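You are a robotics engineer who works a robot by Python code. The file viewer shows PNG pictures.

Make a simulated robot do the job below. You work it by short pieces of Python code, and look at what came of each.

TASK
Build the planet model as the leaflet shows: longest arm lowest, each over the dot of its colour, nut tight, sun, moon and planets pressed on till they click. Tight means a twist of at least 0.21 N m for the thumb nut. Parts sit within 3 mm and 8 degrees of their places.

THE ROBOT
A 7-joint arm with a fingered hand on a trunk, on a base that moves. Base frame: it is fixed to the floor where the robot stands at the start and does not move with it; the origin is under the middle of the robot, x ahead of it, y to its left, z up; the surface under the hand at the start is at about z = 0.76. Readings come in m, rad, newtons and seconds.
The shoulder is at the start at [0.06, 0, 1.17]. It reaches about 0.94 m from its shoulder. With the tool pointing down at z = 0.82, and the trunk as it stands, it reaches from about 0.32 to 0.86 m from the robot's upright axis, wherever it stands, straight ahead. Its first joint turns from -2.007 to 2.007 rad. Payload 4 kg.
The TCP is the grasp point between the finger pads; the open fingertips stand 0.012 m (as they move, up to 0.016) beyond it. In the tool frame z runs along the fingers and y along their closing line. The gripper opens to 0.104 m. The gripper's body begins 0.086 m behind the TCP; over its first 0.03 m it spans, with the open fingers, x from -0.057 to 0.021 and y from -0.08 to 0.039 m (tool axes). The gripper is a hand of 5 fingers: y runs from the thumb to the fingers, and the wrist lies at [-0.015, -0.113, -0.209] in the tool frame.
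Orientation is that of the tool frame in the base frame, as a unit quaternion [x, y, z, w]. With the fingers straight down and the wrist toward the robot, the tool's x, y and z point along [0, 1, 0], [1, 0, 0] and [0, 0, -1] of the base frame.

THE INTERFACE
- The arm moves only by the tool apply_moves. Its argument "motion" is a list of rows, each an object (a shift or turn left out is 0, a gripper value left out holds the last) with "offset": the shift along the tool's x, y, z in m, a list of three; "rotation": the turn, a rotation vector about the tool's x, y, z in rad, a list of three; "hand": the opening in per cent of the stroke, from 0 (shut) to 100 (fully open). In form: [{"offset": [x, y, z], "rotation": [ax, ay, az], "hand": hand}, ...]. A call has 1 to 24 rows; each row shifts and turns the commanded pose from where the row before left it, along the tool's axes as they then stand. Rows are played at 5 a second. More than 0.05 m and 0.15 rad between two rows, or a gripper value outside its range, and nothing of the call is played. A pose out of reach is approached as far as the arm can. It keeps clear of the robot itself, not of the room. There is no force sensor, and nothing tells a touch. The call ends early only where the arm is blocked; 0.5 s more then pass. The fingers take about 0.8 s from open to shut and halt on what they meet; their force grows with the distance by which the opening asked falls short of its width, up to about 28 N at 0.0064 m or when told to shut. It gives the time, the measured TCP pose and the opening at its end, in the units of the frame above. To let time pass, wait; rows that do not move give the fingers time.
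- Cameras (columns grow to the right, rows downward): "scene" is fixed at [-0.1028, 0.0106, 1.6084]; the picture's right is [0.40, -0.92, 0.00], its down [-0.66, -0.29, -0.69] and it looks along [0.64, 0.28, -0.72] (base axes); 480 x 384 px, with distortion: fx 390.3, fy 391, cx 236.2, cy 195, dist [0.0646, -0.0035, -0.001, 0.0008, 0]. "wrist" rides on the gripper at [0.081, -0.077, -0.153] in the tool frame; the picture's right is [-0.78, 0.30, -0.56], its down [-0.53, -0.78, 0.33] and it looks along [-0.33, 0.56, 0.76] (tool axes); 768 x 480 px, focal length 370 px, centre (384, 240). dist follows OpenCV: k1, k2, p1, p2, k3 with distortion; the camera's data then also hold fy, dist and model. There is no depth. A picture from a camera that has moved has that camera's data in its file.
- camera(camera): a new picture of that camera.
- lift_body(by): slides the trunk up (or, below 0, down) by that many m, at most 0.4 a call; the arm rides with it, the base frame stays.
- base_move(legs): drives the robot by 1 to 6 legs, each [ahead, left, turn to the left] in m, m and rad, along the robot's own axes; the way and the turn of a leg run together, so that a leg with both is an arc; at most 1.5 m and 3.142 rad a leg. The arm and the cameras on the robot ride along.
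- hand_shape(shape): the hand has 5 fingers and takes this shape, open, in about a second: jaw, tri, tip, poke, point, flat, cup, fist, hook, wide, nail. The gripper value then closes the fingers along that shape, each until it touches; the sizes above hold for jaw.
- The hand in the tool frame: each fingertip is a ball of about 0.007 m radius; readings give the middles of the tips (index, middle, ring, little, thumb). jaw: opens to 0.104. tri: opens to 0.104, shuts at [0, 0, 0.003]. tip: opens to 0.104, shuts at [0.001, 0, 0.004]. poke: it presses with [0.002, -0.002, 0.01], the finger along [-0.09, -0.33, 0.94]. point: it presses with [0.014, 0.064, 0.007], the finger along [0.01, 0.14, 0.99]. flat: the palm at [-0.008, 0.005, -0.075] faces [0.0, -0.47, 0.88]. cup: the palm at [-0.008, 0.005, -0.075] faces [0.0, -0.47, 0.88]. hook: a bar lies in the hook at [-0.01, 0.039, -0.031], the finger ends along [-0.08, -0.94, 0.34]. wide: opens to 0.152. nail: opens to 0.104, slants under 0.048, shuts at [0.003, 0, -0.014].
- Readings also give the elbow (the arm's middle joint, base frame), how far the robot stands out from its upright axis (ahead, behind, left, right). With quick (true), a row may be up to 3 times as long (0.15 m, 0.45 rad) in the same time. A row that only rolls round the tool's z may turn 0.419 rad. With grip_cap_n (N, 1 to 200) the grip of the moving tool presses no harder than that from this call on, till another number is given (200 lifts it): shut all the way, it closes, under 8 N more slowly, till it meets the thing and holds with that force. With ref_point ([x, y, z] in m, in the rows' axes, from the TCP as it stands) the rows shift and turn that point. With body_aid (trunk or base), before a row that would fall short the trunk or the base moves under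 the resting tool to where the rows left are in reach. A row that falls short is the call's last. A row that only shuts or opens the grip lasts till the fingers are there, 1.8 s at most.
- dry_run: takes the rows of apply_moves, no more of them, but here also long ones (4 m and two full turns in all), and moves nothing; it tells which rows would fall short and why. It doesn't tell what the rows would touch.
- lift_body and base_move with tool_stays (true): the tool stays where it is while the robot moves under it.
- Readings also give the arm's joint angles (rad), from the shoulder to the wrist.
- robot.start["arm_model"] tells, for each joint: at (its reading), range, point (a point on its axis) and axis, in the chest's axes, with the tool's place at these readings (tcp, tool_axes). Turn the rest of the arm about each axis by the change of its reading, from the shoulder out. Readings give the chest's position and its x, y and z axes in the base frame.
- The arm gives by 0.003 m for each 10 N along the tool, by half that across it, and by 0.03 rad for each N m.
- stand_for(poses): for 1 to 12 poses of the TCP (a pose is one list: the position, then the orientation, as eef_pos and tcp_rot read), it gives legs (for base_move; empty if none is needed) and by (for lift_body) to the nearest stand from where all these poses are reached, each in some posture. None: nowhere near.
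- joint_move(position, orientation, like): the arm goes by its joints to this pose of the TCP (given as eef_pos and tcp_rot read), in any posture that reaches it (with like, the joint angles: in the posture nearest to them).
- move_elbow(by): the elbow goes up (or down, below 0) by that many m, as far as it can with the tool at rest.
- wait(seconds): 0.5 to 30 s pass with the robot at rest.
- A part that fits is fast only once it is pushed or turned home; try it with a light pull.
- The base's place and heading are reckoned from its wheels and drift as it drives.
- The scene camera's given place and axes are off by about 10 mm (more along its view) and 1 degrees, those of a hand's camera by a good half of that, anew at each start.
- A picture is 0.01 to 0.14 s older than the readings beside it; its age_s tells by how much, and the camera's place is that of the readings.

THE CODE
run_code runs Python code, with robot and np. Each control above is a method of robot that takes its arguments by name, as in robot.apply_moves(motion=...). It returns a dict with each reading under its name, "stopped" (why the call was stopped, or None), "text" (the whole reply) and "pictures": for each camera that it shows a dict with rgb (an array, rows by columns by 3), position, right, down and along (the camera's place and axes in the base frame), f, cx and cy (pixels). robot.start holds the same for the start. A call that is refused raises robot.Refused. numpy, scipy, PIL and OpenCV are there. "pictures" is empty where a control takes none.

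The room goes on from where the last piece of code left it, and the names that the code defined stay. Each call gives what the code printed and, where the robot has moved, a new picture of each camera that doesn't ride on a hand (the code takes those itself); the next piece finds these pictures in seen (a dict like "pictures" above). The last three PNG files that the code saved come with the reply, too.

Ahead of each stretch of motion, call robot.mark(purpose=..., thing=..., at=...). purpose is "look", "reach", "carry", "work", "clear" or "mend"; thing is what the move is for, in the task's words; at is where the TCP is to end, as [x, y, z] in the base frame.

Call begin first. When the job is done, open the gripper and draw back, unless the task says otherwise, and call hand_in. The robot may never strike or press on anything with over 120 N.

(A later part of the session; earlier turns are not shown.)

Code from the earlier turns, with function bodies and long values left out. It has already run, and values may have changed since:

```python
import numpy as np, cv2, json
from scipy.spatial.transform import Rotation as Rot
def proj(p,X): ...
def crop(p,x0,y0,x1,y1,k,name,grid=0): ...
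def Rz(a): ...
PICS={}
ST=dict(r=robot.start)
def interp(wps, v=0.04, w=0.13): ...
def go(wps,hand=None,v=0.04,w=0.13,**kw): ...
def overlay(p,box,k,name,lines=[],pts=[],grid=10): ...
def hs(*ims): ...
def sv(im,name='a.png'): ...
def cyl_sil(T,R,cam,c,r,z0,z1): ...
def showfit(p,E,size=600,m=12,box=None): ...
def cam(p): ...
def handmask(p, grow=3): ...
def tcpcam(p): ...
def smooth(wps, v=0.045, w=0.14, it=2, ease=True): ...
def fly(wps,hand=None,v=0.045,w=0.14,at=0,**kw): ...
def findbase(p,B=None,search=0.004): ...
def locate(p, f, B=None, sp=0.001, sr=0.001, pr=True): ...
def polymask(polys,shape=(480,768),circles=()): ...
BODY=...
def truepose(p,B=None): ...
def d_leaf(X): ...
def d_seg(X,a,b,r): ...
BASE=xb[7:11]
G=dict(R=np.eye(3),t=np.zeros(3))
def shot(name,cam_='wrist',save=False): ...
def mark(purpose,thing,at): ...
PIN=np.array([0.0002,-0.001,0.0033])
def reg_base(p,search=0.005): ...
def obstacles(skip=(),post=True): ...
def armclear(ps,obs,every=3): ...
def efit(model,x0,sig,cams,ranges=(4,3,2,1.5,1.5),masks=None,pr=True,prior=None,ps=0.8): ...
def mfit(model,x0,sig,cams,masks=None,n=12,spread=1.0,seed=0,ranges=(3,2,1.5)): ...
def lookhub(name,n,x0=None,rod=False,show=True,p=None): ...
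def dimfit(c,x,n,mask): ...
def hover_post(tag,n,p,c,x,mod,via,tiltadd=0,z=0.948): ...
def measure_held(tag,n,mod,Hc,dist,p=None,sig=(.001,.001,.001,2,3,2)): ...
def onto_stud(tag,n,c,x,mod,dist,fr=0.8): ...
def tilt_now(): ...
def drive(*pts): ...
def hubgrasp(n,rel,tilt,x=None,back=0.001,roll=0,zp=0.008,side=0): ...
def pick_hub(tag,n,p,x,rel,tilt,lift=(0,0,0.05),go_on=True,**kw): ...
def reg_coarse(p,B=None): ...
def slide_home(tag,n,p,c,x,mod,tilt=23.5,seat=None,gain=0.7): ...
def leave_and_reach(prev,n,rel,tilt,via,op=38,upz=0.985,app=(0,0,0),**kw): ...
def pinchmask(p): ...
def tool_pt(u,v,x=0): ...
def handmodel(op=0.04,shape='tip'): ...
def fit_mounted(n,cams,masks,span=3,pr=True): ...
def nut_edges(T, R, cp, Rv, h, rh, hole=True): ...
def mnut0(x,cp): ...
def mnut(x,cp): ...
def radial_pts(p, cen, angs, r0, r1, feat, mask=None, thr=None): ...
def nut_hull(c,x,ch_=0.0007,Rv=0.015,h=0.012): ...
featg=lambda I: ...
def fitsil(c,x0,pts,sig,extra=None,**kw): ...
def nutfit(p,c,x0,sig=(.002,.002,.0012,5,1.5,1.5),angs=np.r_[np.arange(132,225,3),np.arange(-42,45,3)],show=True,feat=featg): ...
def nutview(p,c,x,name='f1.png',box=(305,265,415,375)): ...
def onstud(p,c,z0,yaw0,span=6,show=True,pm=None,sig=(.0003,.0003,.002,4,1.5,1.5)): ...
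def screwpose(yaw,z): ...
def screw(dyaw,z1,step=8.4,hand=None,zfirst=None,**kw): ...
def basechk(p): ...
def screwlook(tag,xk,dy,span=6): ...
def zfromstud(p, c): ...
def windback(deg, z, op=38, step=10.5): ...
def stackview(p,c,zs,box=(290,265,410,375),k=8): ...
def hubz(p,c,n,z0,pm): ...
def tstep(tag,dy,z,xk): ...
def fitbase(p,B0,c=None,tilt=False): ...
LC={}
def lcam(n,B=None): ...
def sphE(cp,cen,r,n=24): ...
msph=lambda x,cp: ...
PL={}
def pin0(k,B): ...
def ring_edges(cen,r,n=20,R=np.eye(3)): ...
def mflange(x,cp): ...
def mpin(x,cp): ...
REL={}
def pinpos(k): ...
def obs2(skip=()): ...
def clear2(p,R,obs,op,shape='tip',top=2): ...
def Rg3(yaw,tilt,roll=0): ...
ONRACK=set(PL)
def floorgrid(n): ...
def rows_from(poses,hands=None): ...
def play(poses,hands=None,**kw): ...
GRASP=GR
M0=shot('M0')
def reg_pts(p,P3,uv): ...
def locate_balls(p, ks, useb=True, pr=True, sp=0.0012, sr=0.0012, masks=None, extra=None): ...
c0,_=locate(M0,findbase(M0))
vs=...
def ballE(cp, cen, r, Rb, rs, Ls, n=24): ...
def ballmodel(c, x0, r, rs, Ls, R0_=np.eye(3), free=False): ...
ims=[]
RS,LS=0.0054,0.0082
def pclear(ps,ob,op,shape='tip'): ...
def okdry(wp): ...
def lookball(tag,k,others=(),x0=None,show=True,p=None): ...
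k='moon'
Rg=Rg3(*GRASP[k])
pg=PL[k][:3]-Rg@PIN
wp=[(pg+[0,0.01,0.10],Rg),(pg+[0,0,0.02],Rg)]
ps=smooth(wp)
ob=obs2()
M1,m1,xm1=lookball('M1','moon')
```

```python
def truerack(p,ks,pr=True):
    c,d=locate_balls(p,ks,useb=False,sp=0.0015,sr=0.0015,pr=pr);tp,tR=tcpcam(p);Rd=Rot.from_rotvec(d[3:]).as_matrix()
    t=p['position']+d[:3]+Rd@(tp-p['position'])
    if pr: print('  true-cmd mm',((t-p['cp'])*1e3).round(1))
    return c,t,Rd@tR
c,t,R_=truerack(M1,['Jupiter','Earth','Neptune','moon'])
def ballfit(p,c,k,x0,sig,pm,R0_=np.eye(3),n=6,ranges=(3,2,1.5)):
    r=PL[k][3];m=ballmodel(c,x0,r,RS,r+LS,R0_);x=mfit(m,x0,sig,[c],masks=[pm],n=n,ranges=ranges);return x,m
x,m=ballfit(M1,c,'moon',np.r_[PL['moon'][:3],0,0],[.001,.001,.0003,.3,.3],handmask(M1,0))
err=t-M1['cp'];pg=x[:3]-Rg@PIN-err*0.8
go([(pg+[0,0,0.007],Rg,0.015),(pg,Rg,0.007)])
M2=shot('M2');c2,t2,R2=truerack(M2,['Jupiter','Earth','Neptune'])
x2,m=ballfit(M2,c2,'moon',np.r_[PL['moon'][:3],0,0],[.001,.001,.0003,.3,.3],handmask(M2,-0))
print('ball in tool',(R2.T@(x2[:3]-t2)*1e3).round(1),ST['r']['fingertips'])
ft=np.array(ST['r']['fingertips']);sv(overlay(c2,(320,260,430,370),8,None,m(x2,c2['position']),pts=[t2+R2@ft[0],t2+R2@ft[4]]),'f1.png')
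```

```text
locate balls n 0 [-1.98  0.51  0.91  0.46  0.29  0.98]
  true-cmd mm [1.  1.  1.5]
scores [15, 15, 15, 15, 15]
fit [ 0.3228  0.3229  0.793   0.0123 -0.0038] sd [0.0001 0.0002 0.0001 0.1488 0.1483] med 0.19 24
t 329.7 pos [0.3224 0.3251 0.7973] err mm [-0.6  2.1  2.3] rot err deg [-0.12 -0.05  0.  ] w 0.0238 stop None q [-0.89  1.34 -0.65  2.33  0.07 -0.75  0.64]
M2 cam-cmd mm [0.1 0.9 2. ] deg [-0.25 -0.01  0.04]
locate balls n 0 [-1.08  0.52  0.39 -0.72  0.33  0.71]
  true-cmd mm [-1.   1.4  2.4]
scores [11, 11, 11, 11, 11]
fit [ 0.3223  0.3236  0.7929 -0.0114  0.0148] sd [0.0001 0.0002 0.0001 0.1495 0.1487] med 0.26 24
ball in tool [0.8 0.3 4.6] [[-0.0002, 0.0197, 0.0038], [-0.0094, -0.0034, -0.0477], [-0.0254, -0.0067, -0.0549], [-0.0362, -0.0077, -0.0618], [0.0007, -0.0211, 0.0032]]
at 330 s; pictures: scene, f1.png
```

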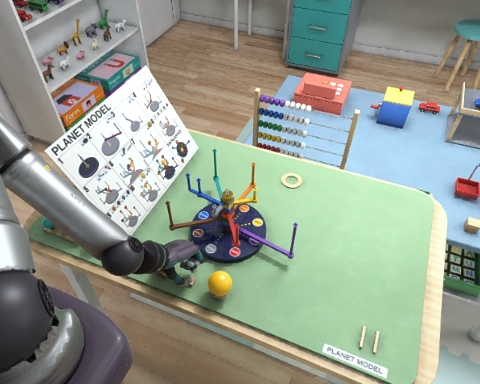

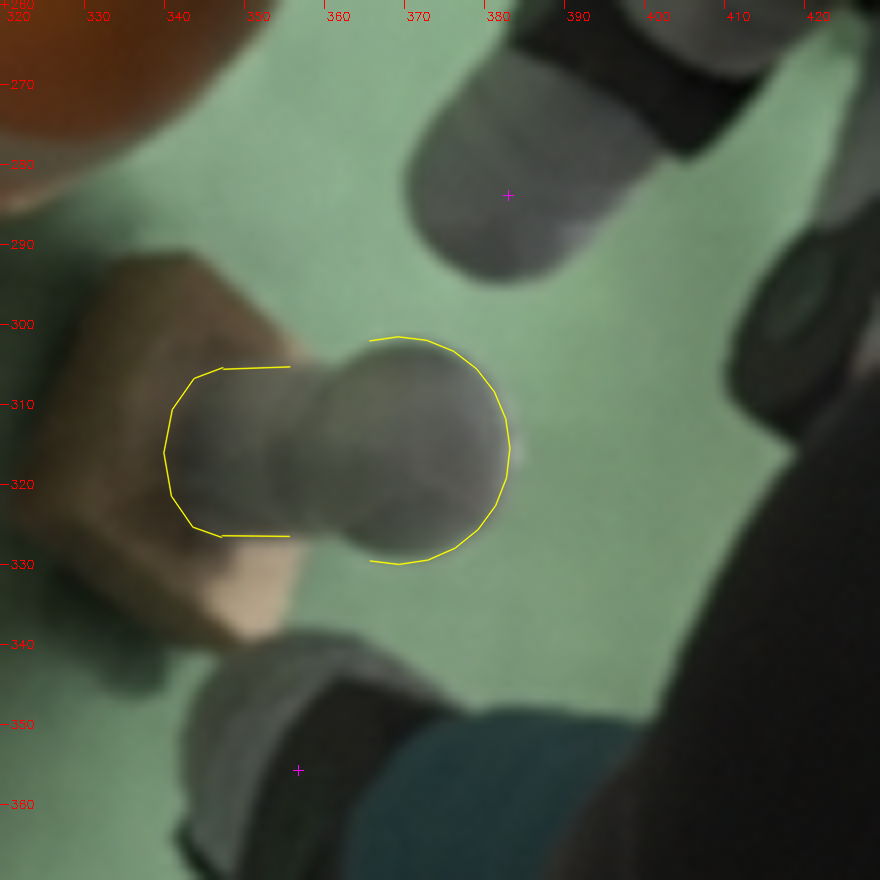

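```python
e=PL['moon'][:3]-(t2+R2@np.array([0.0003,-0.0007,0.0032]));print(e*1e3)
play([(ST['p']+e,ST['R'])]*2,[None,0],grip_cap_n=10)
M3=shot('M3');c3,t3,R3=truerack(M3,['Jupiter','Earth','Neptune']);print(ST['r']['fingertips'],'ball in tool',(R3.T@(PL['moon'][:3]-t3)*1e3).round(1))
x0=np.r_[PL['moon'][:3],0,0];m=ballmodel(c3,x0,0.007,RS,0.007+LS)
ft=np.array(ST['r']['fingertips']);im1=overlay(c3,(320,260,430,370),8,None,m(x0,c3['position']),pts=[t3+R3@ft[0],t3+R3@ft[4]])
sv(im1,'f1.png')
```

```text
[ 1.4493 -0.7086 -1.3704]
t 331.3 pos [0.3232 0.3226 0.7965] err mm [-1.2  0.3  2.8] rot err deg [-0.12 -0.05  0.  ] w 0.0082 stop None q [-0.89  1.34 -0.65  2.32  0.06 -0.75  0.64]
M3 cam-cmd mm [-0.5  0.4  2.1] deg [-0.23  0.03  0.1 ]
locate balls n 0 [-0.47  0.85  0.51 -0.73  0.24  1.19]
  true-cmd mm [-0.8  1.2  2.7]
[[0.0009, 0.0109, 0.0041], [-0.0089, -0.0046, -0.0532], [-0.0252, -0.0064, -0.0611], [-0.0357, -0.0083, -0.0671], [-0.0002, -0.012, 0.0024]] ball in tool [ 0.6 -0.8  3.4]
at 331 s; pictures: scene, f1.png
```

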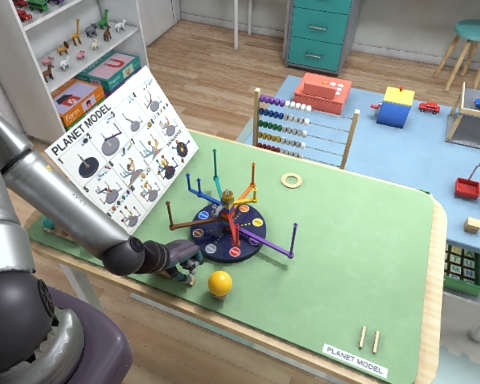

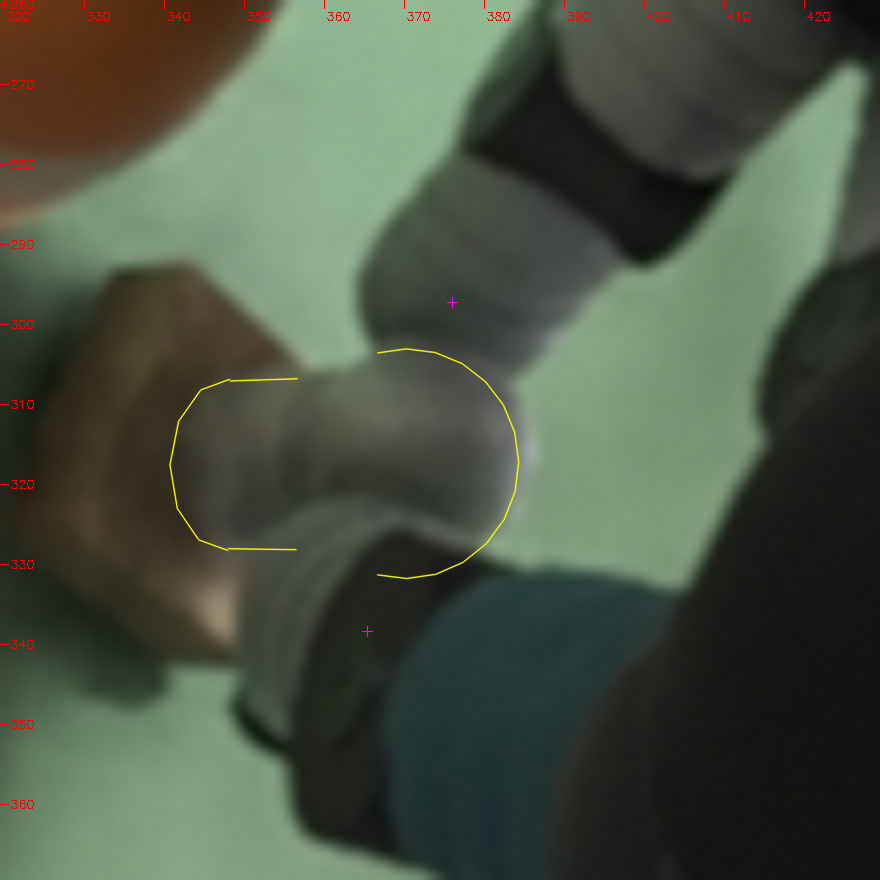

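```python
mark('carry','moon',pinpos('moon')+[0,0,0.018])
fly([(ST['p']+[0,0,0.014],None),(ST['p']+[0.006,0.004,0.055],None)],v=0.018)
M4=shot('M4');c4,t4,R4=truerack(M4,['Jupiter','Earth','Neptune']);print(ST['r']['fingertips'])
x0=np.r_[t4+R4@(R3.T@(PL['moon'][:3]-t3)),0,0];m=ballmodel(c4,x0,0.007,RS,0.007+LS)
sv(hs(crop(M4,320,270,420,360,9,None,10),overlay(c4,(320,270,420,360),9,None,m(x0,c4['position']))),'f1.png');sv(crop(M4,200,200,420,420,4,None,10),'f2.png')
```

```text
t 332.9 pos [0.3293 0.3267 0.8509] err mm [-1.1  0.4  2.1] rot err deg [-0.12 -0.05  0.  ] w 0.0083 stop None q [-0.91  1.13 -0.75  2.4  -0.06 -0.65  0.61]
M4 cam-cmd mm [-0.1 -0.4  2.1] deg [-0.27  0.05  0.08]
locate balls n 0 [-0.93  0.61  0.72  0.45  0.01 -0.56]
  true-cmd mm [-1.1  0.3  2.8]
[[0.0009, 0.0109, 0.0041], [-0.0081, -0.0023, -0.0595], [-0.0255, -0.0052, -0.0646], [-0.0375, -0.0062, -0.0704], [-0.0002, -0.012, 0.0024]]
at 333 s; pictures: scene, f1.png, f2.png
```

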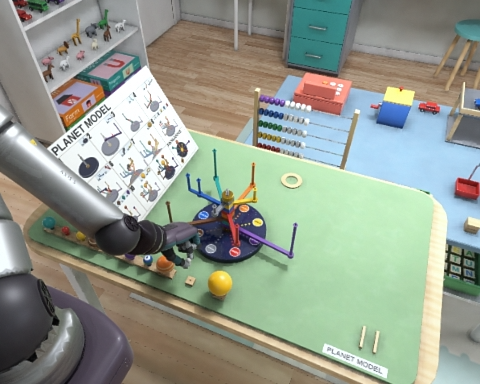

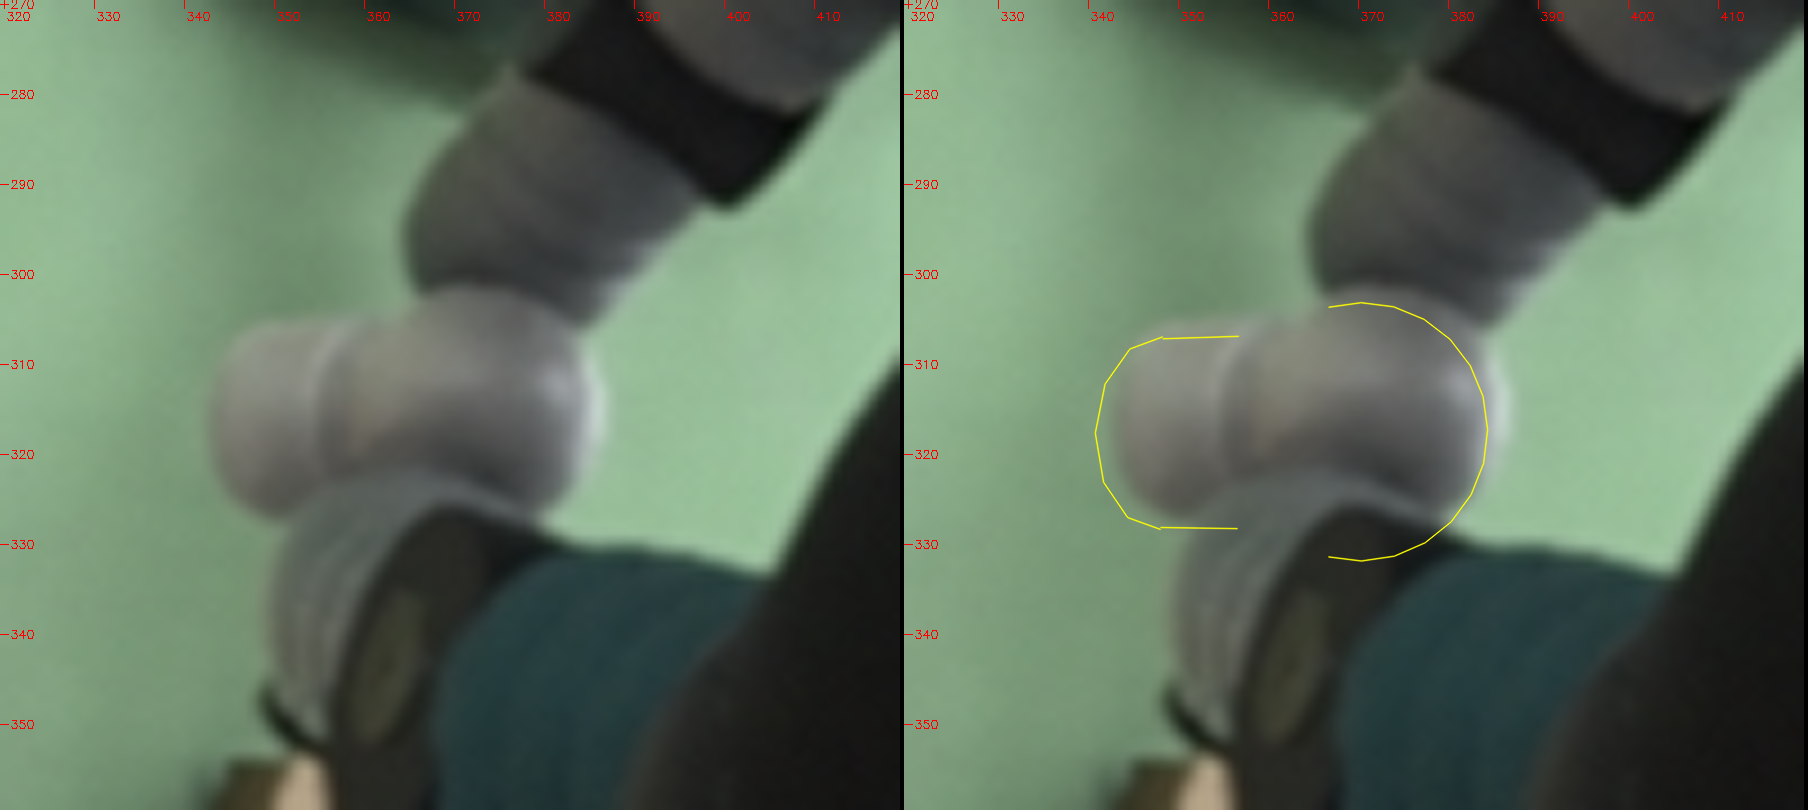

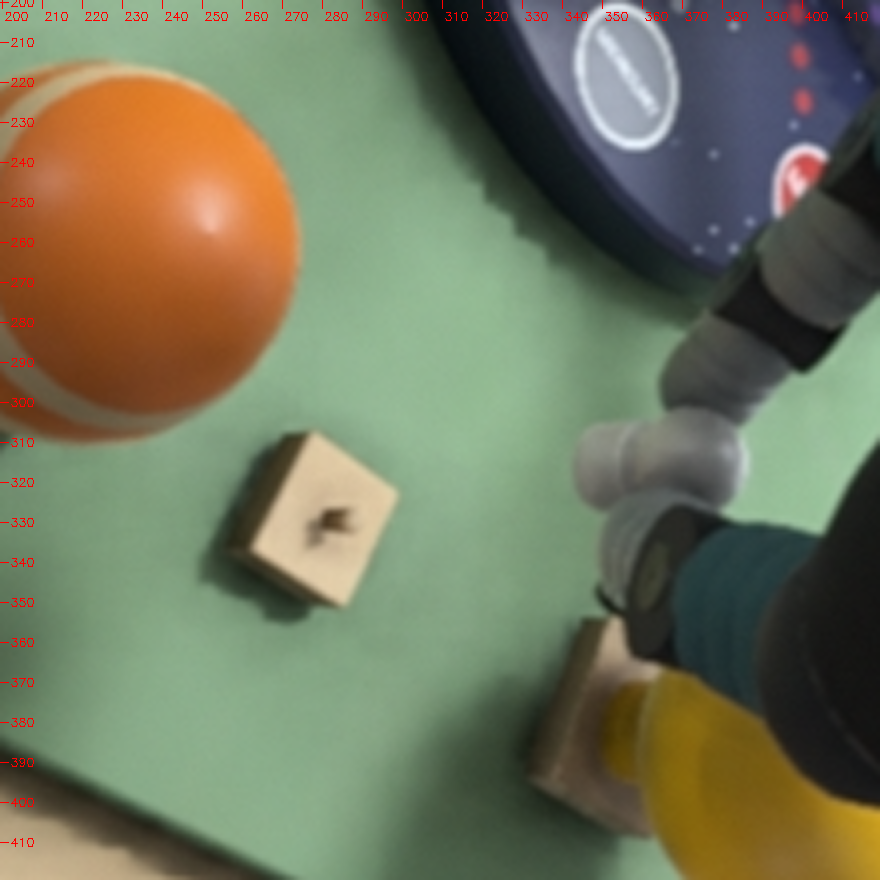

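```python
ONRACK.discard('moon')
def camM(c): return np.array([c['right'],c['down'],c['along']]).T
def Rb_of(x,R0_=np.eye(3)): return Rot.from_rotvec(np.radians([x[3],x[4],0])).as_matrix()@R0_
def ball_in_cam(c,x): M=camM(c);return M.T@(x[:3]-c['position']),M.T@Rb_of(x)[:,2]
def ball_from_cam(c,H):
    M=camM(c);u=M@H[1];ax=np.cross([0,0,1.],u);ax=ax/max(np.linalg.norm(ax),1e-9)*np.degrees(np.arccos(np.clip(u[2],-1,1)))
    return np.r_[c['position']+M@H[0],ax[:2]]
def stem_end(x,k): return x[:3]-Rb_of(x)[:,2]*(PL[k][3]+LS)
def thumbmask(p):
    ft=np.array(p['r']['fingertips']);c=cam(p);tp,tR=tcpcam(p)
    ut=proj(c,tp+tR@ft[4])-proj(c,tp+tR@[-0.0002,-0.012,0.0024])
    return polymask([np.array(BODY),np.array([(347,345),(349,329),(357,322),(367,320),(378,324),(386,328),(405,328),(410,400),(347,380)])+ut])
PM=thumbmask(M4)
x4,m=ballfit(M4,c4,'moon',x0,[.0008,.0008,.0008,3,3],PM);print('in tool',(R4.T@(x4[:3]-t4)*1e3).round(1))
im=overlay(c4,(320,270,420,360),9,None,m(x4,c4['position']));sv(im,'f2.png')
HB=ball_in_cam(c4,x4);HT=(R4.T@(x4[:3]-t4),R4.T@Rb_of(x4)[:,2])
def placepose(k,yaw,HT,gap,err,fr=0.6):
    # tool pose that holds the stem's end 'gap' above the flange, the stem near upright
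    R=Rz(yaw-GRASP[k][0])@Rg3(*GRASP[k]);u=R@HT[1];ax=np.cross(u,[0,0,1.]);R=Rot.from_rotvec(ax*fr).as_matrix()@R
    return pinpos(k)+[0,0,gap]-R@(HT[0]-HT[1]*(PL[k][3]+LS))-err,R
pP,RP=placepose('moon',-20,HT,0.016,t4-M4['cp'])
wp=[(np.array([0.345,0.34,0.965]),None),(np.array([0.45,0.385,0.985]),RP),(pP+[0,0,0.02],RP),(pP,RP)];ps=smooth(wp);ob=obs2()
print(len(ps),pclear(ps,ob,0.008),armclear(ps,ob),min(min((d_leaf(X) if o is None else d_seg(X,*o)).min() for o in ob.values()) for X in [np.array([a[0]-[0,0,0.018]]) for a in ps[:-1]]));okdry(wp+[(pP-[0,0,0.02],RP)])
fly(wp)
M5=shot('M5');c5,t5,R5=truepose(M5);x5=ball_from_cam(c5,HB);print('ball',x5,'stem end - flange',((stem_end(x5,'moon')-pinpos('moon'))*1e3).round(1))
m=ballmodel(c5,x5,0.007,RS,0.007+LS)
sv(hs(M5['rgb'],overlay(c5,(290,265,410,365),8,None,m(x5,c5['position'])+mpin(pinpos('moon'),c5['position']))),'f1.png')
```

```text
scores [9, 9, 9, 9, 9]
fit [ 0.3295  0.3262  0.8485 -1.0161 -0.3763] sd [0.0002 0.0003 0.0003 1.0594 0.8   ] med 0.18 21
in tool [0.7 0.1 3. ]
9 [(15, 'thumb', 'moon_rod', 8), (28, 'index', 'moon_rod', 7), (42, 'index', 'Earth_rod', 6)] ([(152, 'leaf', 8), (176, 'brace', 8)], 'joint margin', np.float64(0.25), array([-0.91,  0.98, -0.84,  1.67, -0.  ,  0.4 ,  0.69])) 0.0196702062437284
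t 335.3 pos [0.5214 0.4197 0.9529] err mm [-0.7  0.3  1.6] rot err deg [-0.13 -0.24  0.08] w 0.0085 stop None q [-0.91  0.96 -0.82  1.68 -0.06  0.4   0.73]
M5 cam-cmd mm [0.3 0.2 1.8] deg [-0.09  0.03 -0.01]
locate n 16 d mm/mrad [-0.92 -0.52  0.44 -0.26 -0.24  1.98] rms 0.1
  true-cmd mm [-0.3 -0.3  2.3] true [0.5218 0.4192 0.9536]
ball [ 0.5218  0.4187  0.9505 -0.4566 -0.0407] stem end - flange [ 0.8 -0.6 15.5]
at 335 s; pictures: scene, f2.png, f1.png
```

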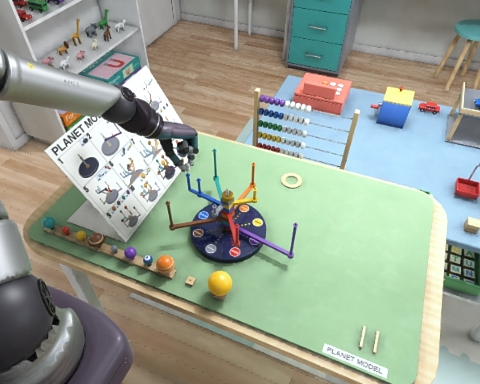

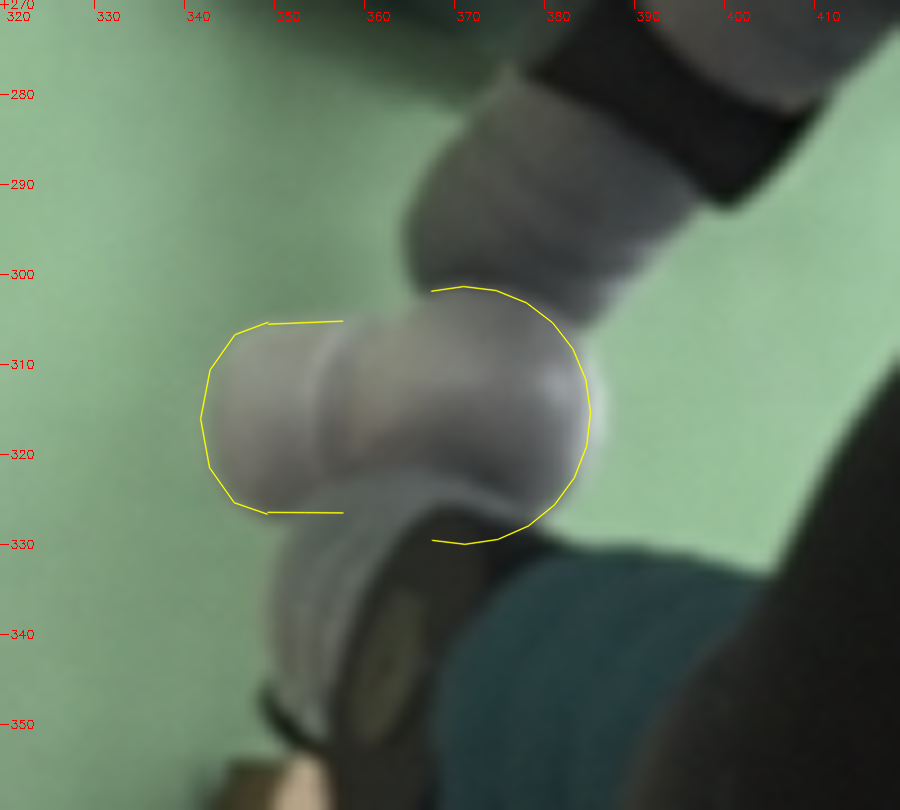

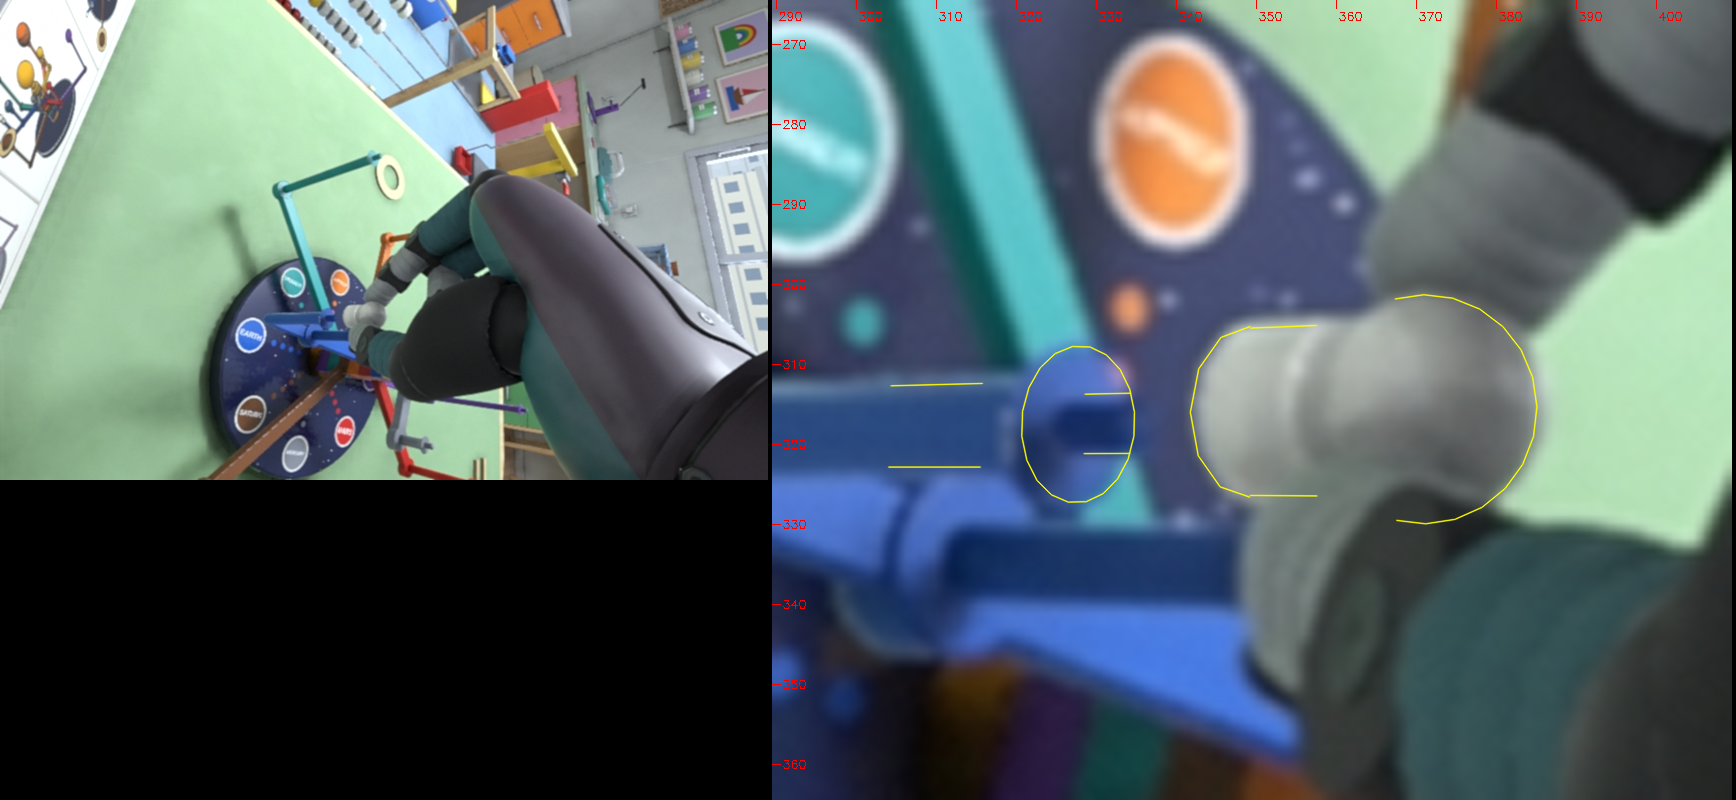

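```python
LC['M5']=c5;lcam('M1',BASE)
def mpin(x,cp):
    T=np.array(x[:3]);return ring_edges(T,0.0056)+cyl_sil(T,np.eye(3),cp,np.zeros(2),0.002,0.003,0.0055)+cyl_sil(T,np.eye(3),cp,np.zeros(2),0.003,-0.020,-0.011)
def fitpin(k,ns,sig=(.0012,.0012,.0004),show=True,name='f1.png',masks=None):
    cs=[LC[n] for n in ns];x0=pinpos(k);ms=masks or [handmask(PICS[n],-0) for n in ns]
    x=mfit(mpin,x0,sig,cs,masks=ms,n=8,ranges=(4,3,2,1.5));print(k,'moved mm',((x-x0)*1e3).round(1))
    REL[k]=Rz(-BASE[3])@(x-np.r_[BASE[:2],0]);row=[]
    for c in cs:
        u=np.clip(proj(c,x[:3]).astype(int),[25,25],[743,455]);row.append(overlay(c,(u[0]-25,u[1]-25,u[0]+25,u[1]+25),7,None,mpin(x,c['position']),pts=[x[:3]+[0,0,0.0075]],grid=0))
    return hs(*row)
none=np.zeros((480,768),bool)
a=fitpin('moon',['N20','N21','M0','M5'],masks=[none]*4)
b=fitpin('Earth',['N20','N21','M0'],masks=[none]*3)
sv(np.vstack([a,np.pad(b,((0,0),(0,a.shape[1]-b.shape[1]),(0,0)))]),'f1.png')
x5f,m=ballfit(M5,c5,'moon',x5,[.0006,.0006,.0006,3,3],PM);print('in tool',(R5.T@(x5f[:3]-t5)*1e3).round(1),'stem end - flange',((stem_end(x5f,'moon')-pinpos('moon'))*1e3).round(1))
S=shot('S','scene');u=proj(S,pinpos('moon')).astype(int)
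sv(hs(overlay(c5,(310,285,400,345),9,None,m(x5f,c5['position'])+mpin(pinpos('moon'),c5['position'])),overlay(S,(u[0]-15,u[1]-25,u[0]+15,u[1]+12),16,None,m(x5f,S['position'])+mpin(pinpos('moon'),S['position']),grid=0),crop(S,u[0]-15,u[1]-25,u[0]+15,u[1]+12,16,None)),'f2.png')
```

```text
scores [65, 65, 65, 65, 64]
fit [0.5201 0.4196 0.9192] sd [0.0001 0.     0.0001] med 0.23 94
moon moved mm [-0.9  0.4 -0.6]
scores [56, 56, 56, 56, 56]
fit [0.5148 0.3861 0.9193] sd [0.     0.     0.0001] med 0.26 90
Earth moved mm [-0.6  0.2 -0.5]
scores [16, 15, 15, 15, 15]
fit [ 0.5219  0.4186  0.9507 -0.0149 -1.1403] sd [0.0001 0.0002 0.0002 0.9191 0.6915] med 0.2 20
in tool [0.5 0.3 2.9] stem end - flange [ 2.1 -1.  16.3]
at 335 s; pictures: f1.png, f2.png
```

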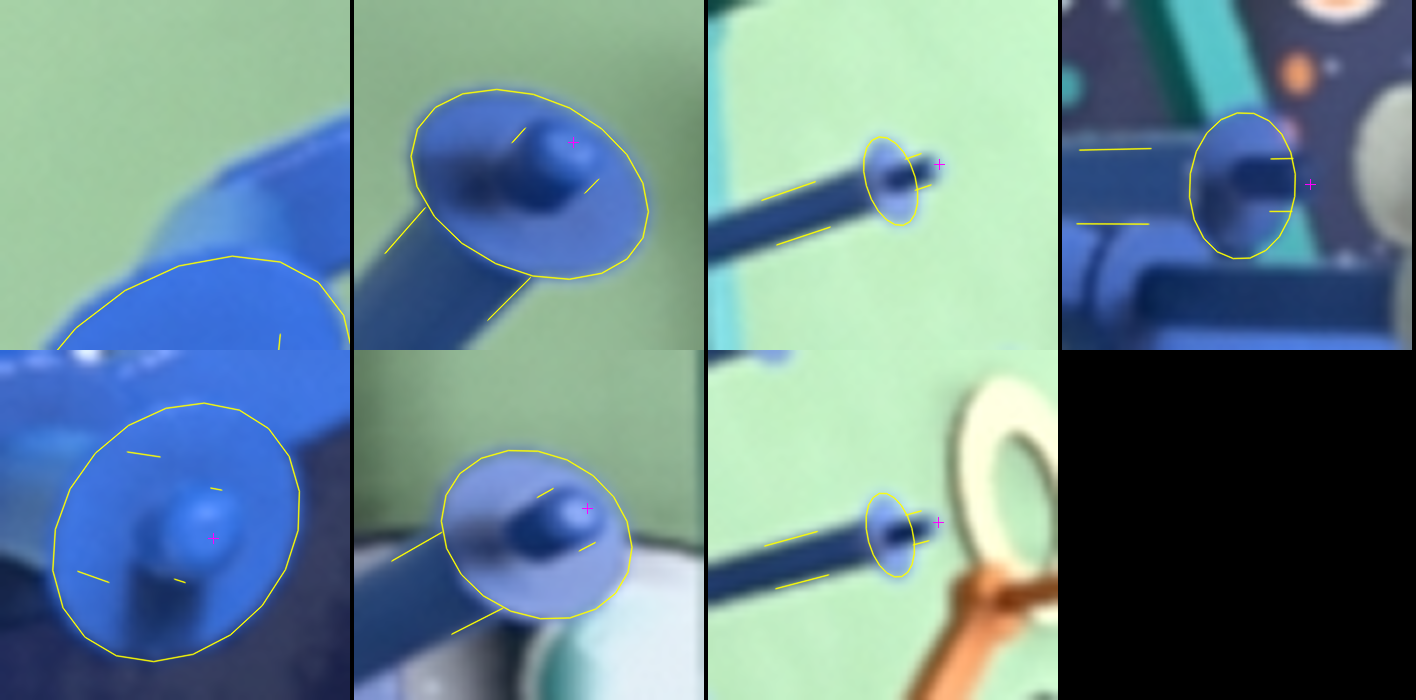

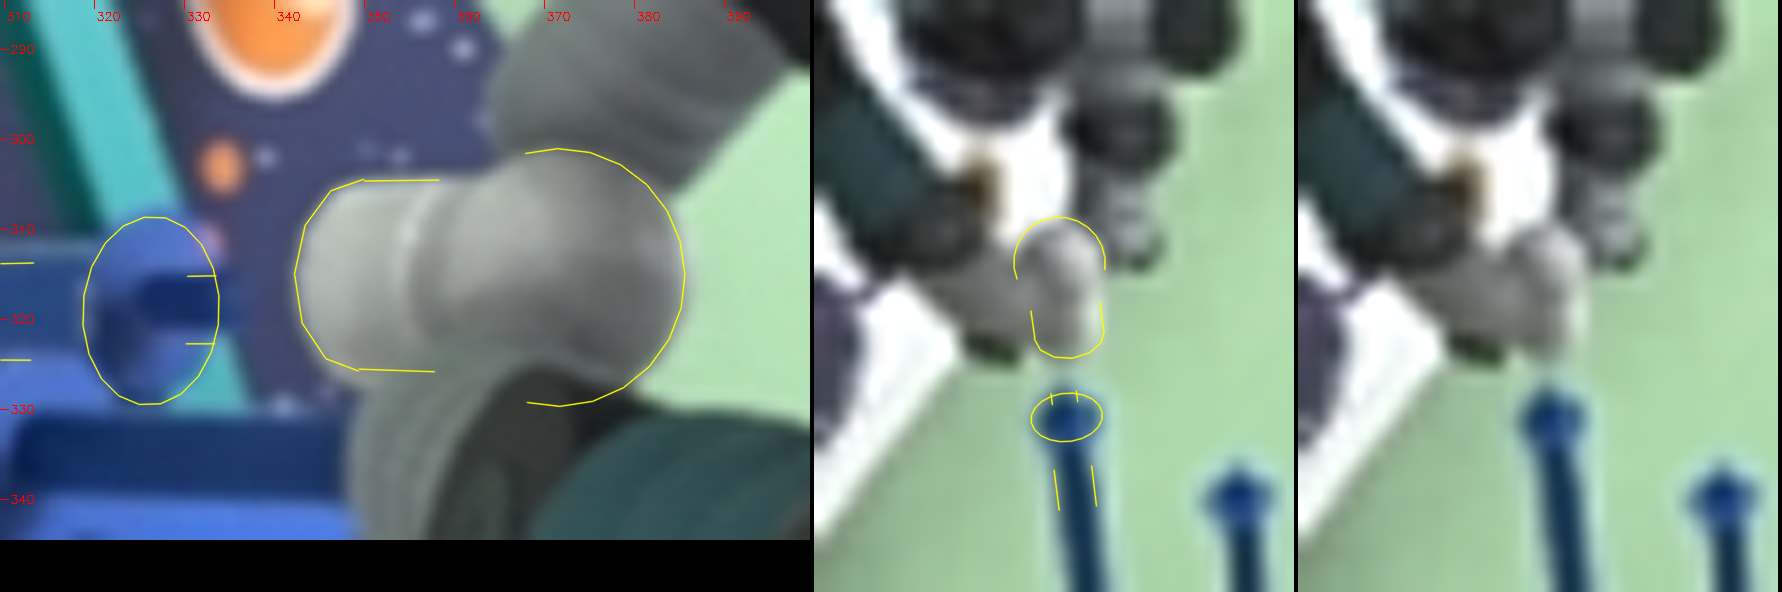

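```python
def localpin(p,c,k,x=None,sig=(.0005,.0005,.0003)):
    pm=thumbmask(p).copy()
    if x is not None:
        r=PL[k][3];E,S_=ballE(c['position'],x[:3],r+0.0008,Rb_of(x),RS+0.0008,r+LS+0.0008);P=proj(c,np.vstack(E+S_))
        for Q in (proj(c,np.vstack(E)),proj(c,np.vstack(S_+[x[None,:3]]))):
            pm|=polymask([cv2.convexHull(np.round(Q).astype(np.int32))[:,0]])
    X=efit(mpin,pinpos(k),sig,[c],masks=[pm],ranges=(2,1.5,1.2),pr=False);return X
def held(tag,k,HB,p=None,sig=(.0004,.0004,.0004,2,2),box=(310,280,400,350),fitpin_=True):
    p=p or shot(tag);c,t,R_=truepose(p);LC[tag]=c;x0=ball_from_cam(c,HB);r=PL[k][3]
    m=ballmodel(c,x0,r,RS,r+LS);x=efit(m,x0,sig,[c],masks=[thumbmask(p)],ranges=(3,2,1.5,1.2),pr=False)
    X=localpin(p,c,k,x) if fitpin_ else pinpos(k);off=stem_end(x,k)-X
    print('  ball in tool',(R_.T@(x[:3]-t)*1e3).round(1),'tilt',x[3:].round(1),'pin local',((X-pinpos(k))*1e3).round(1),'stem end - flange',(off*1e3).round(1),ST['r']['fingertips'][0],ST['r']['fingertips'][4])
    kk=int(900/(box[2]-box[0]));sv(hs(crop(p,*box,kk,None,10),overlay(c,box,kk,None,m(x,c['position'])+[(e,(255,0,0)) for e in mpin(X,c['position'])])),'f1.png')
    return dict(p=p,c=c,t=t,R=R_,x=x,X=X,off=off,HB=ball_in_cam(c,x),err=t-p['cp'])
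h=held('M5','moon',ball_in_cam(c5,x5f),p=M5)
d=np.r_[-h['off'][:2]*0.9,0.0095-h['off'][2]]
go([(ST['p']+d,None,0.004)])
h=held('M6','moon',h['HB'])
```

```text
locate n 16 d mm/mrad [-0.92 -0.52  0.44 -0.26 -0.24  1.98] rms 0.1
  true-cmd mm [-0.3 -0.3  2.3] true [0.5218 0.4192 0.9536]
  ball in tool [0.5 0.3 2.8] tilt [ 0.2 -1.2] pin local [ 0.1  0.2 -0. ] stem end - flange [ 2.  -1.1 16.4] [0.0009, 0.0109, 0.0041] [-0.0002, -0.012, 0.0024]
t 336.2 pos [0.5199 0.4198 0.9454] err mm [-0.4 -0.6  1. ] rot err deg [-0.13 -0.24  0.08] w 0.0085 stop None q [-0.92  0.97 -0.82  1.69 -0.05  0.39  0.74]
M6 cam-cmd mm [-0.7 -1.   2.2] deg [-0.19 -0.12  0.02]
locate n 16 d mm/mrad [-0.33  1.07 -0.34  0.25  0.6   2.76] rms 0.1
  true-cmd mm [-0.7  0.1  1.8] true [0.5196 0.4206 0.9462]
  ball in tool [0.7 0.4 2.9] tilt [ 0.8 -2. ] pin local [ 0.2 -0.2  0.1] stem end - flange [0.  1.  8.8] [0.0009, 0.0109, 0.0041] [0.0013, -0.0117, 0.0028]
at 336 s; pictures: scene, f1.png
```

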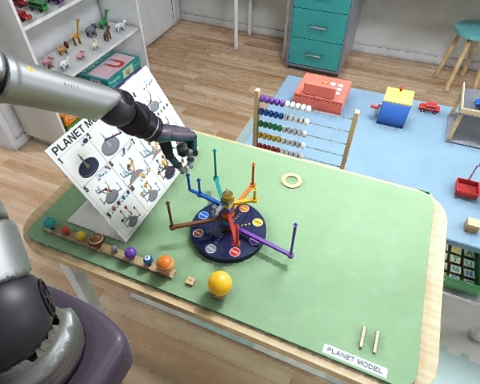

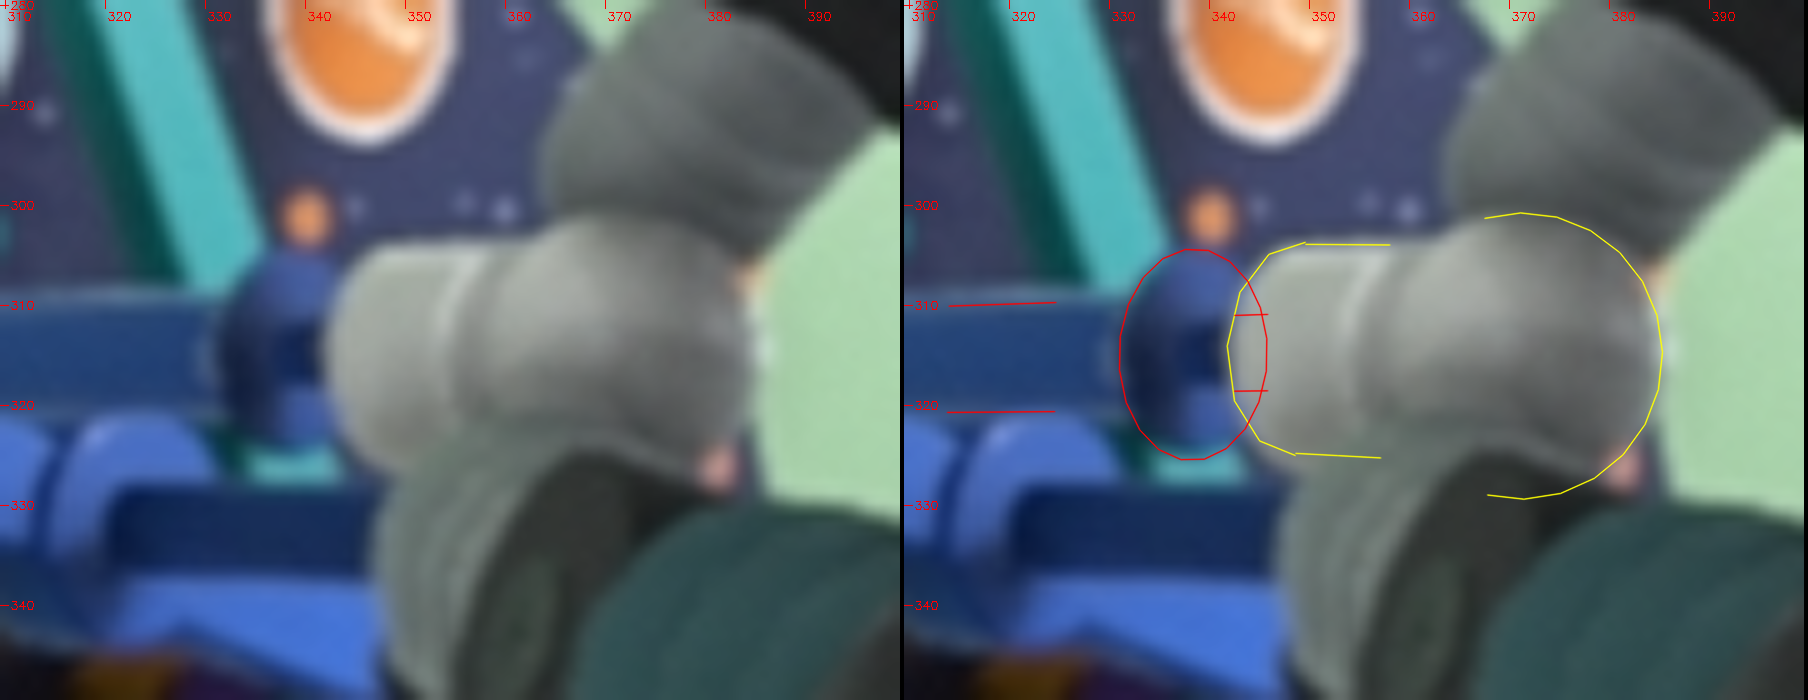

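```python
RS=0.0056
go([(ST['p']+[0,-0.0007,-0.001],None,0.004),(ST['p']+[0,-0.0007,-0.0055],None,0.0025)])
h=held('M7','moon',h['HB'],fitpin_=True)
```

```text
t 337.1 pos [0.5208 0.4185 0.9412] err mm [ 0.5 -1.1  2.3] rot err deg [-0.13 -0.24  0.08] w 0.0085 stop None q [-0.91  0.98 -0.82  1.68 -0.05  0.38  0.74]
M7 cam-cmd mm [ 0.8 -0.5  3.3] deg [-0.09 -0.13  0.06]
locate n 16 d mm/mrad [-0.48  0.05 -0.32 -0.07  0.72  2.21] rms 0.11
  true-cmd mm [ 0.6 -0.4  2.9] true [0.5208 0.4193 0.9418]
  ball in tool [0.8 0.3 2.9] tilt [ 0.6 -1.3] pin local [ 0.2 -0.3  0.1] stem end - flange [ 1.1 -0.2  4.3] [0.0009, 0.0109, 0.0041] [0.0013, -0.0117, 0.0028]
at 337 s; pictures: scene, f1.png
```

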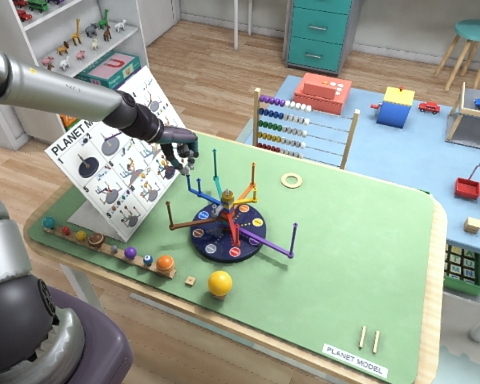

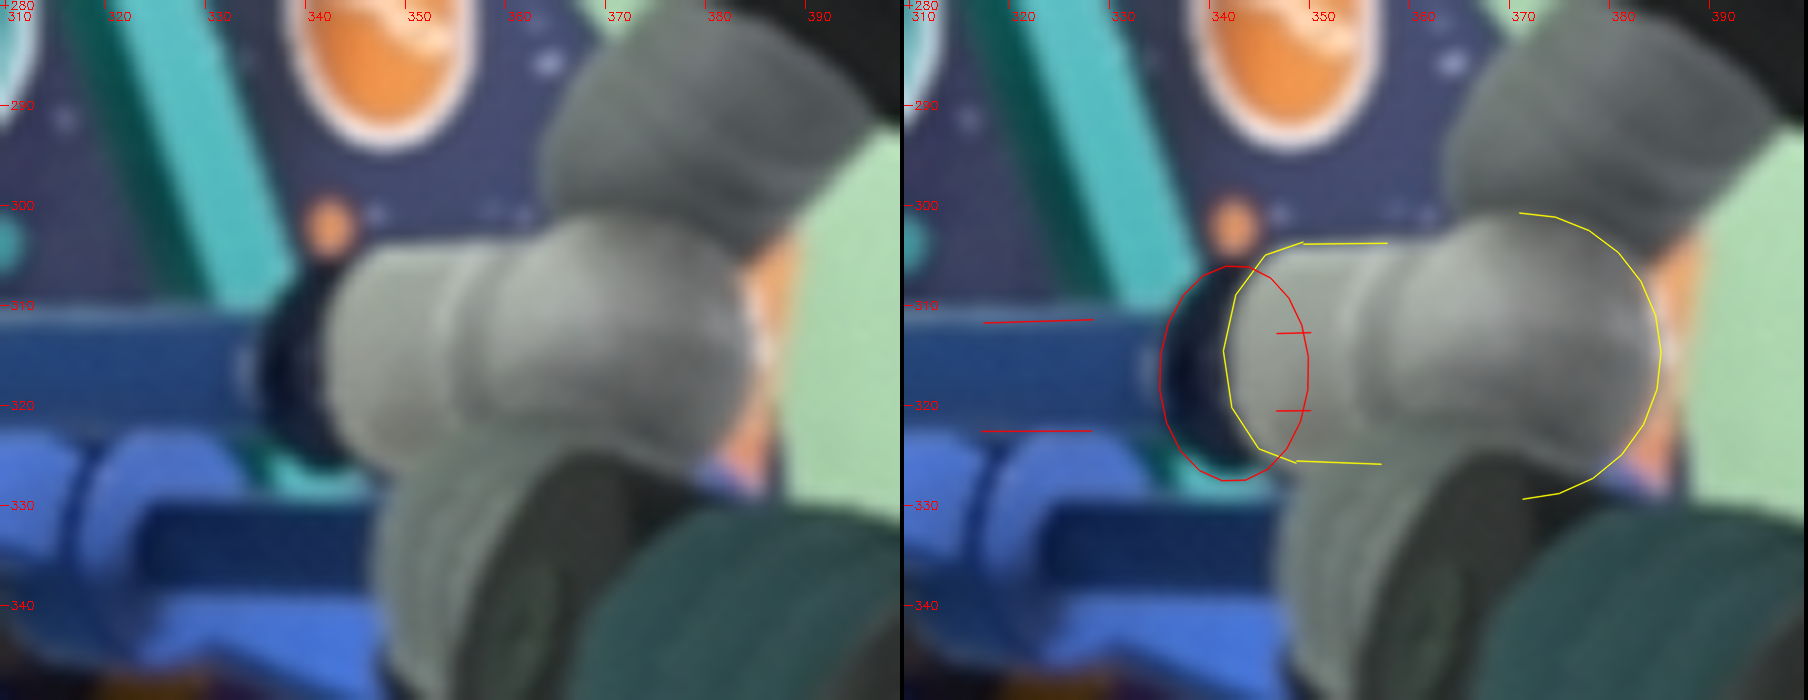

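```python
mark('work','moon',pinpos('moon')+[0,0,0.018])
go([(ST['p']+[-0.0009,0.0001,-0.0012],None,0.004),(ST['p']+[-0.0009,0.0001,-0.004],None,0.002)])
h=held('M8','moon',h['HB'])
```

```text
t 338.1 pos [0.519  0.4207 0.9374] err mm [-0.4  1.   2.4] rot err deg [-0.13 -0.24  0.08] w 0.0086 stop None q [-0.91  0.99 -0.82  1.69 -0.05  0.37  0.75]
M8 cam-cmd mm [ 0.1 -0.7  2.1] deg [-0.17 -0.16  0.12]
locate n 16 d mm/mrad [-0.05  0.76  0.81  0.33  0.47  1.17] rms 0.18
  true-cmd mm [0.2 0.1 2.9] true [0.5195 0.4199 0.9378]
  ball in tool [0.7 0.5 2.9] tilt [-0.6 -1.5] pin local [-0.1 -0.   0. ] stem end - flange [ 0.3 -0.3  0.5] [0.0009, 0.0109, 0.0041] [0.0013, -0.0117, 0.0028]
at 338 s; pictures: scene, f1.png
```

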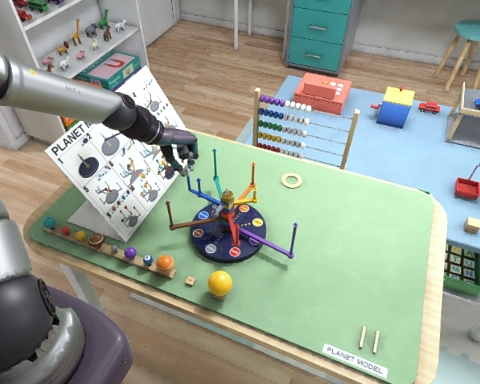

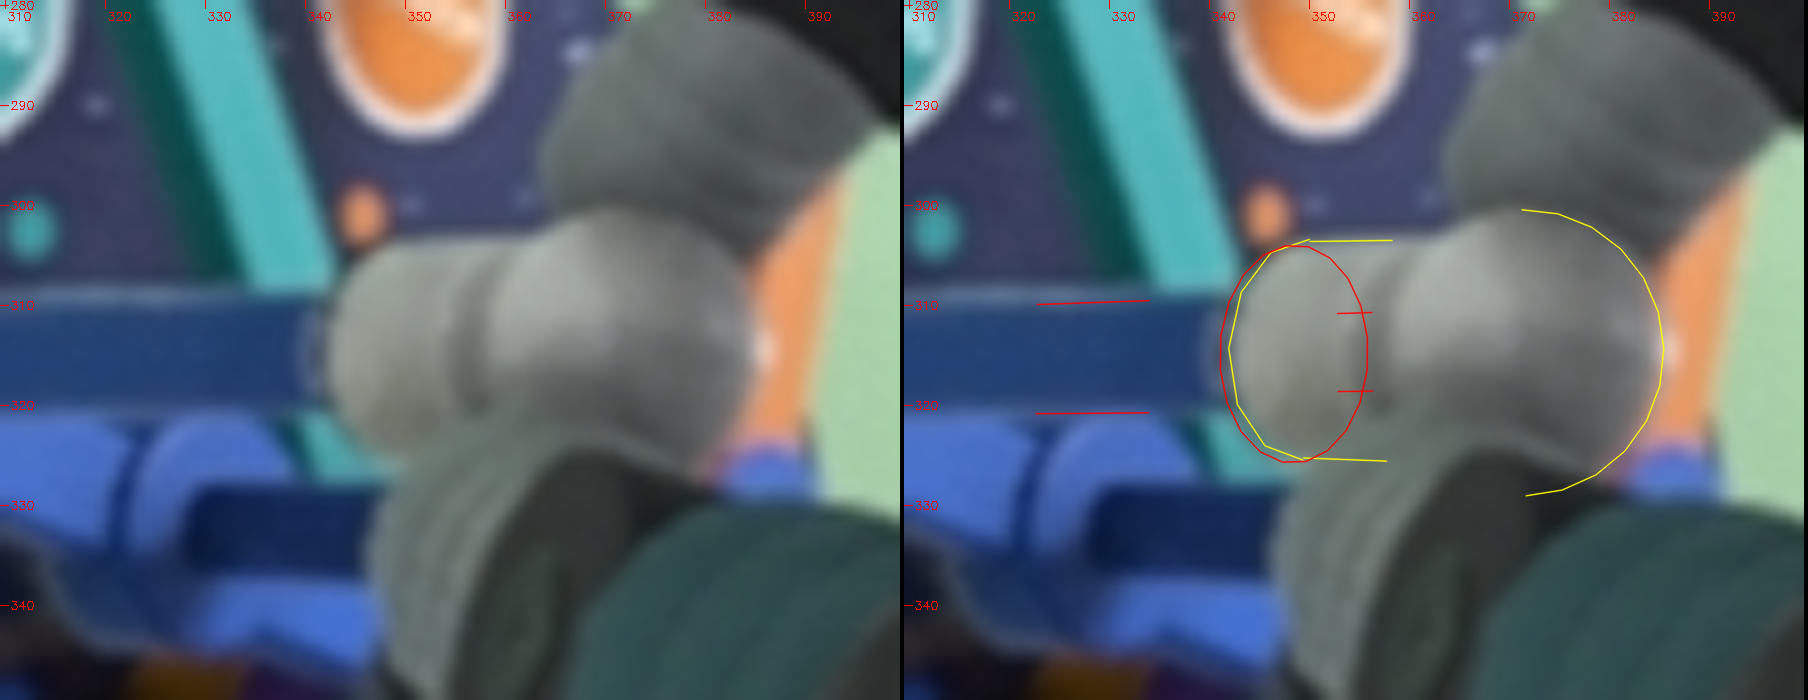

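```python
go([(ST['p']+[0,0,-0.0035],None,0.0018)])
h=held('M9','moon',h['HB'],sig=(.0008,.0008,.0008,3,3))
```

```text
t 338.8 pos [0.5195 0.4201 0.9363] err mm [0.1 0.3 4.9] rot err deg [-0.23 -0.31  0.09] w 0.0089 stop None q [-0.91  1.   -0.82  1.69 -0.04  0.37  0.75]
M9 cam-cmd mm [0.3 0.3 5.1] deg [-0.06 -0.24  0.12]
locate n 13 d mm/mrad [-0.51 -0.11 -0.05 -0.31  0.63  1.08] rms 0.11
  true-cmd mm [-0.1  0.2  5.1] true [0.5192 0.42   0.9365]
  ball in tool [0.5 0.9 2.6] tilt [-0.5 -1.8] pin local [-0.1 -0.  -0. ] stem end - flange [ 0.4 -0.4 -0.5] [0.0011, 0.0121, 0.0038] [0.001, -0.0117, 0.0033]
at 339 s; pictures: scene, f1.png
```

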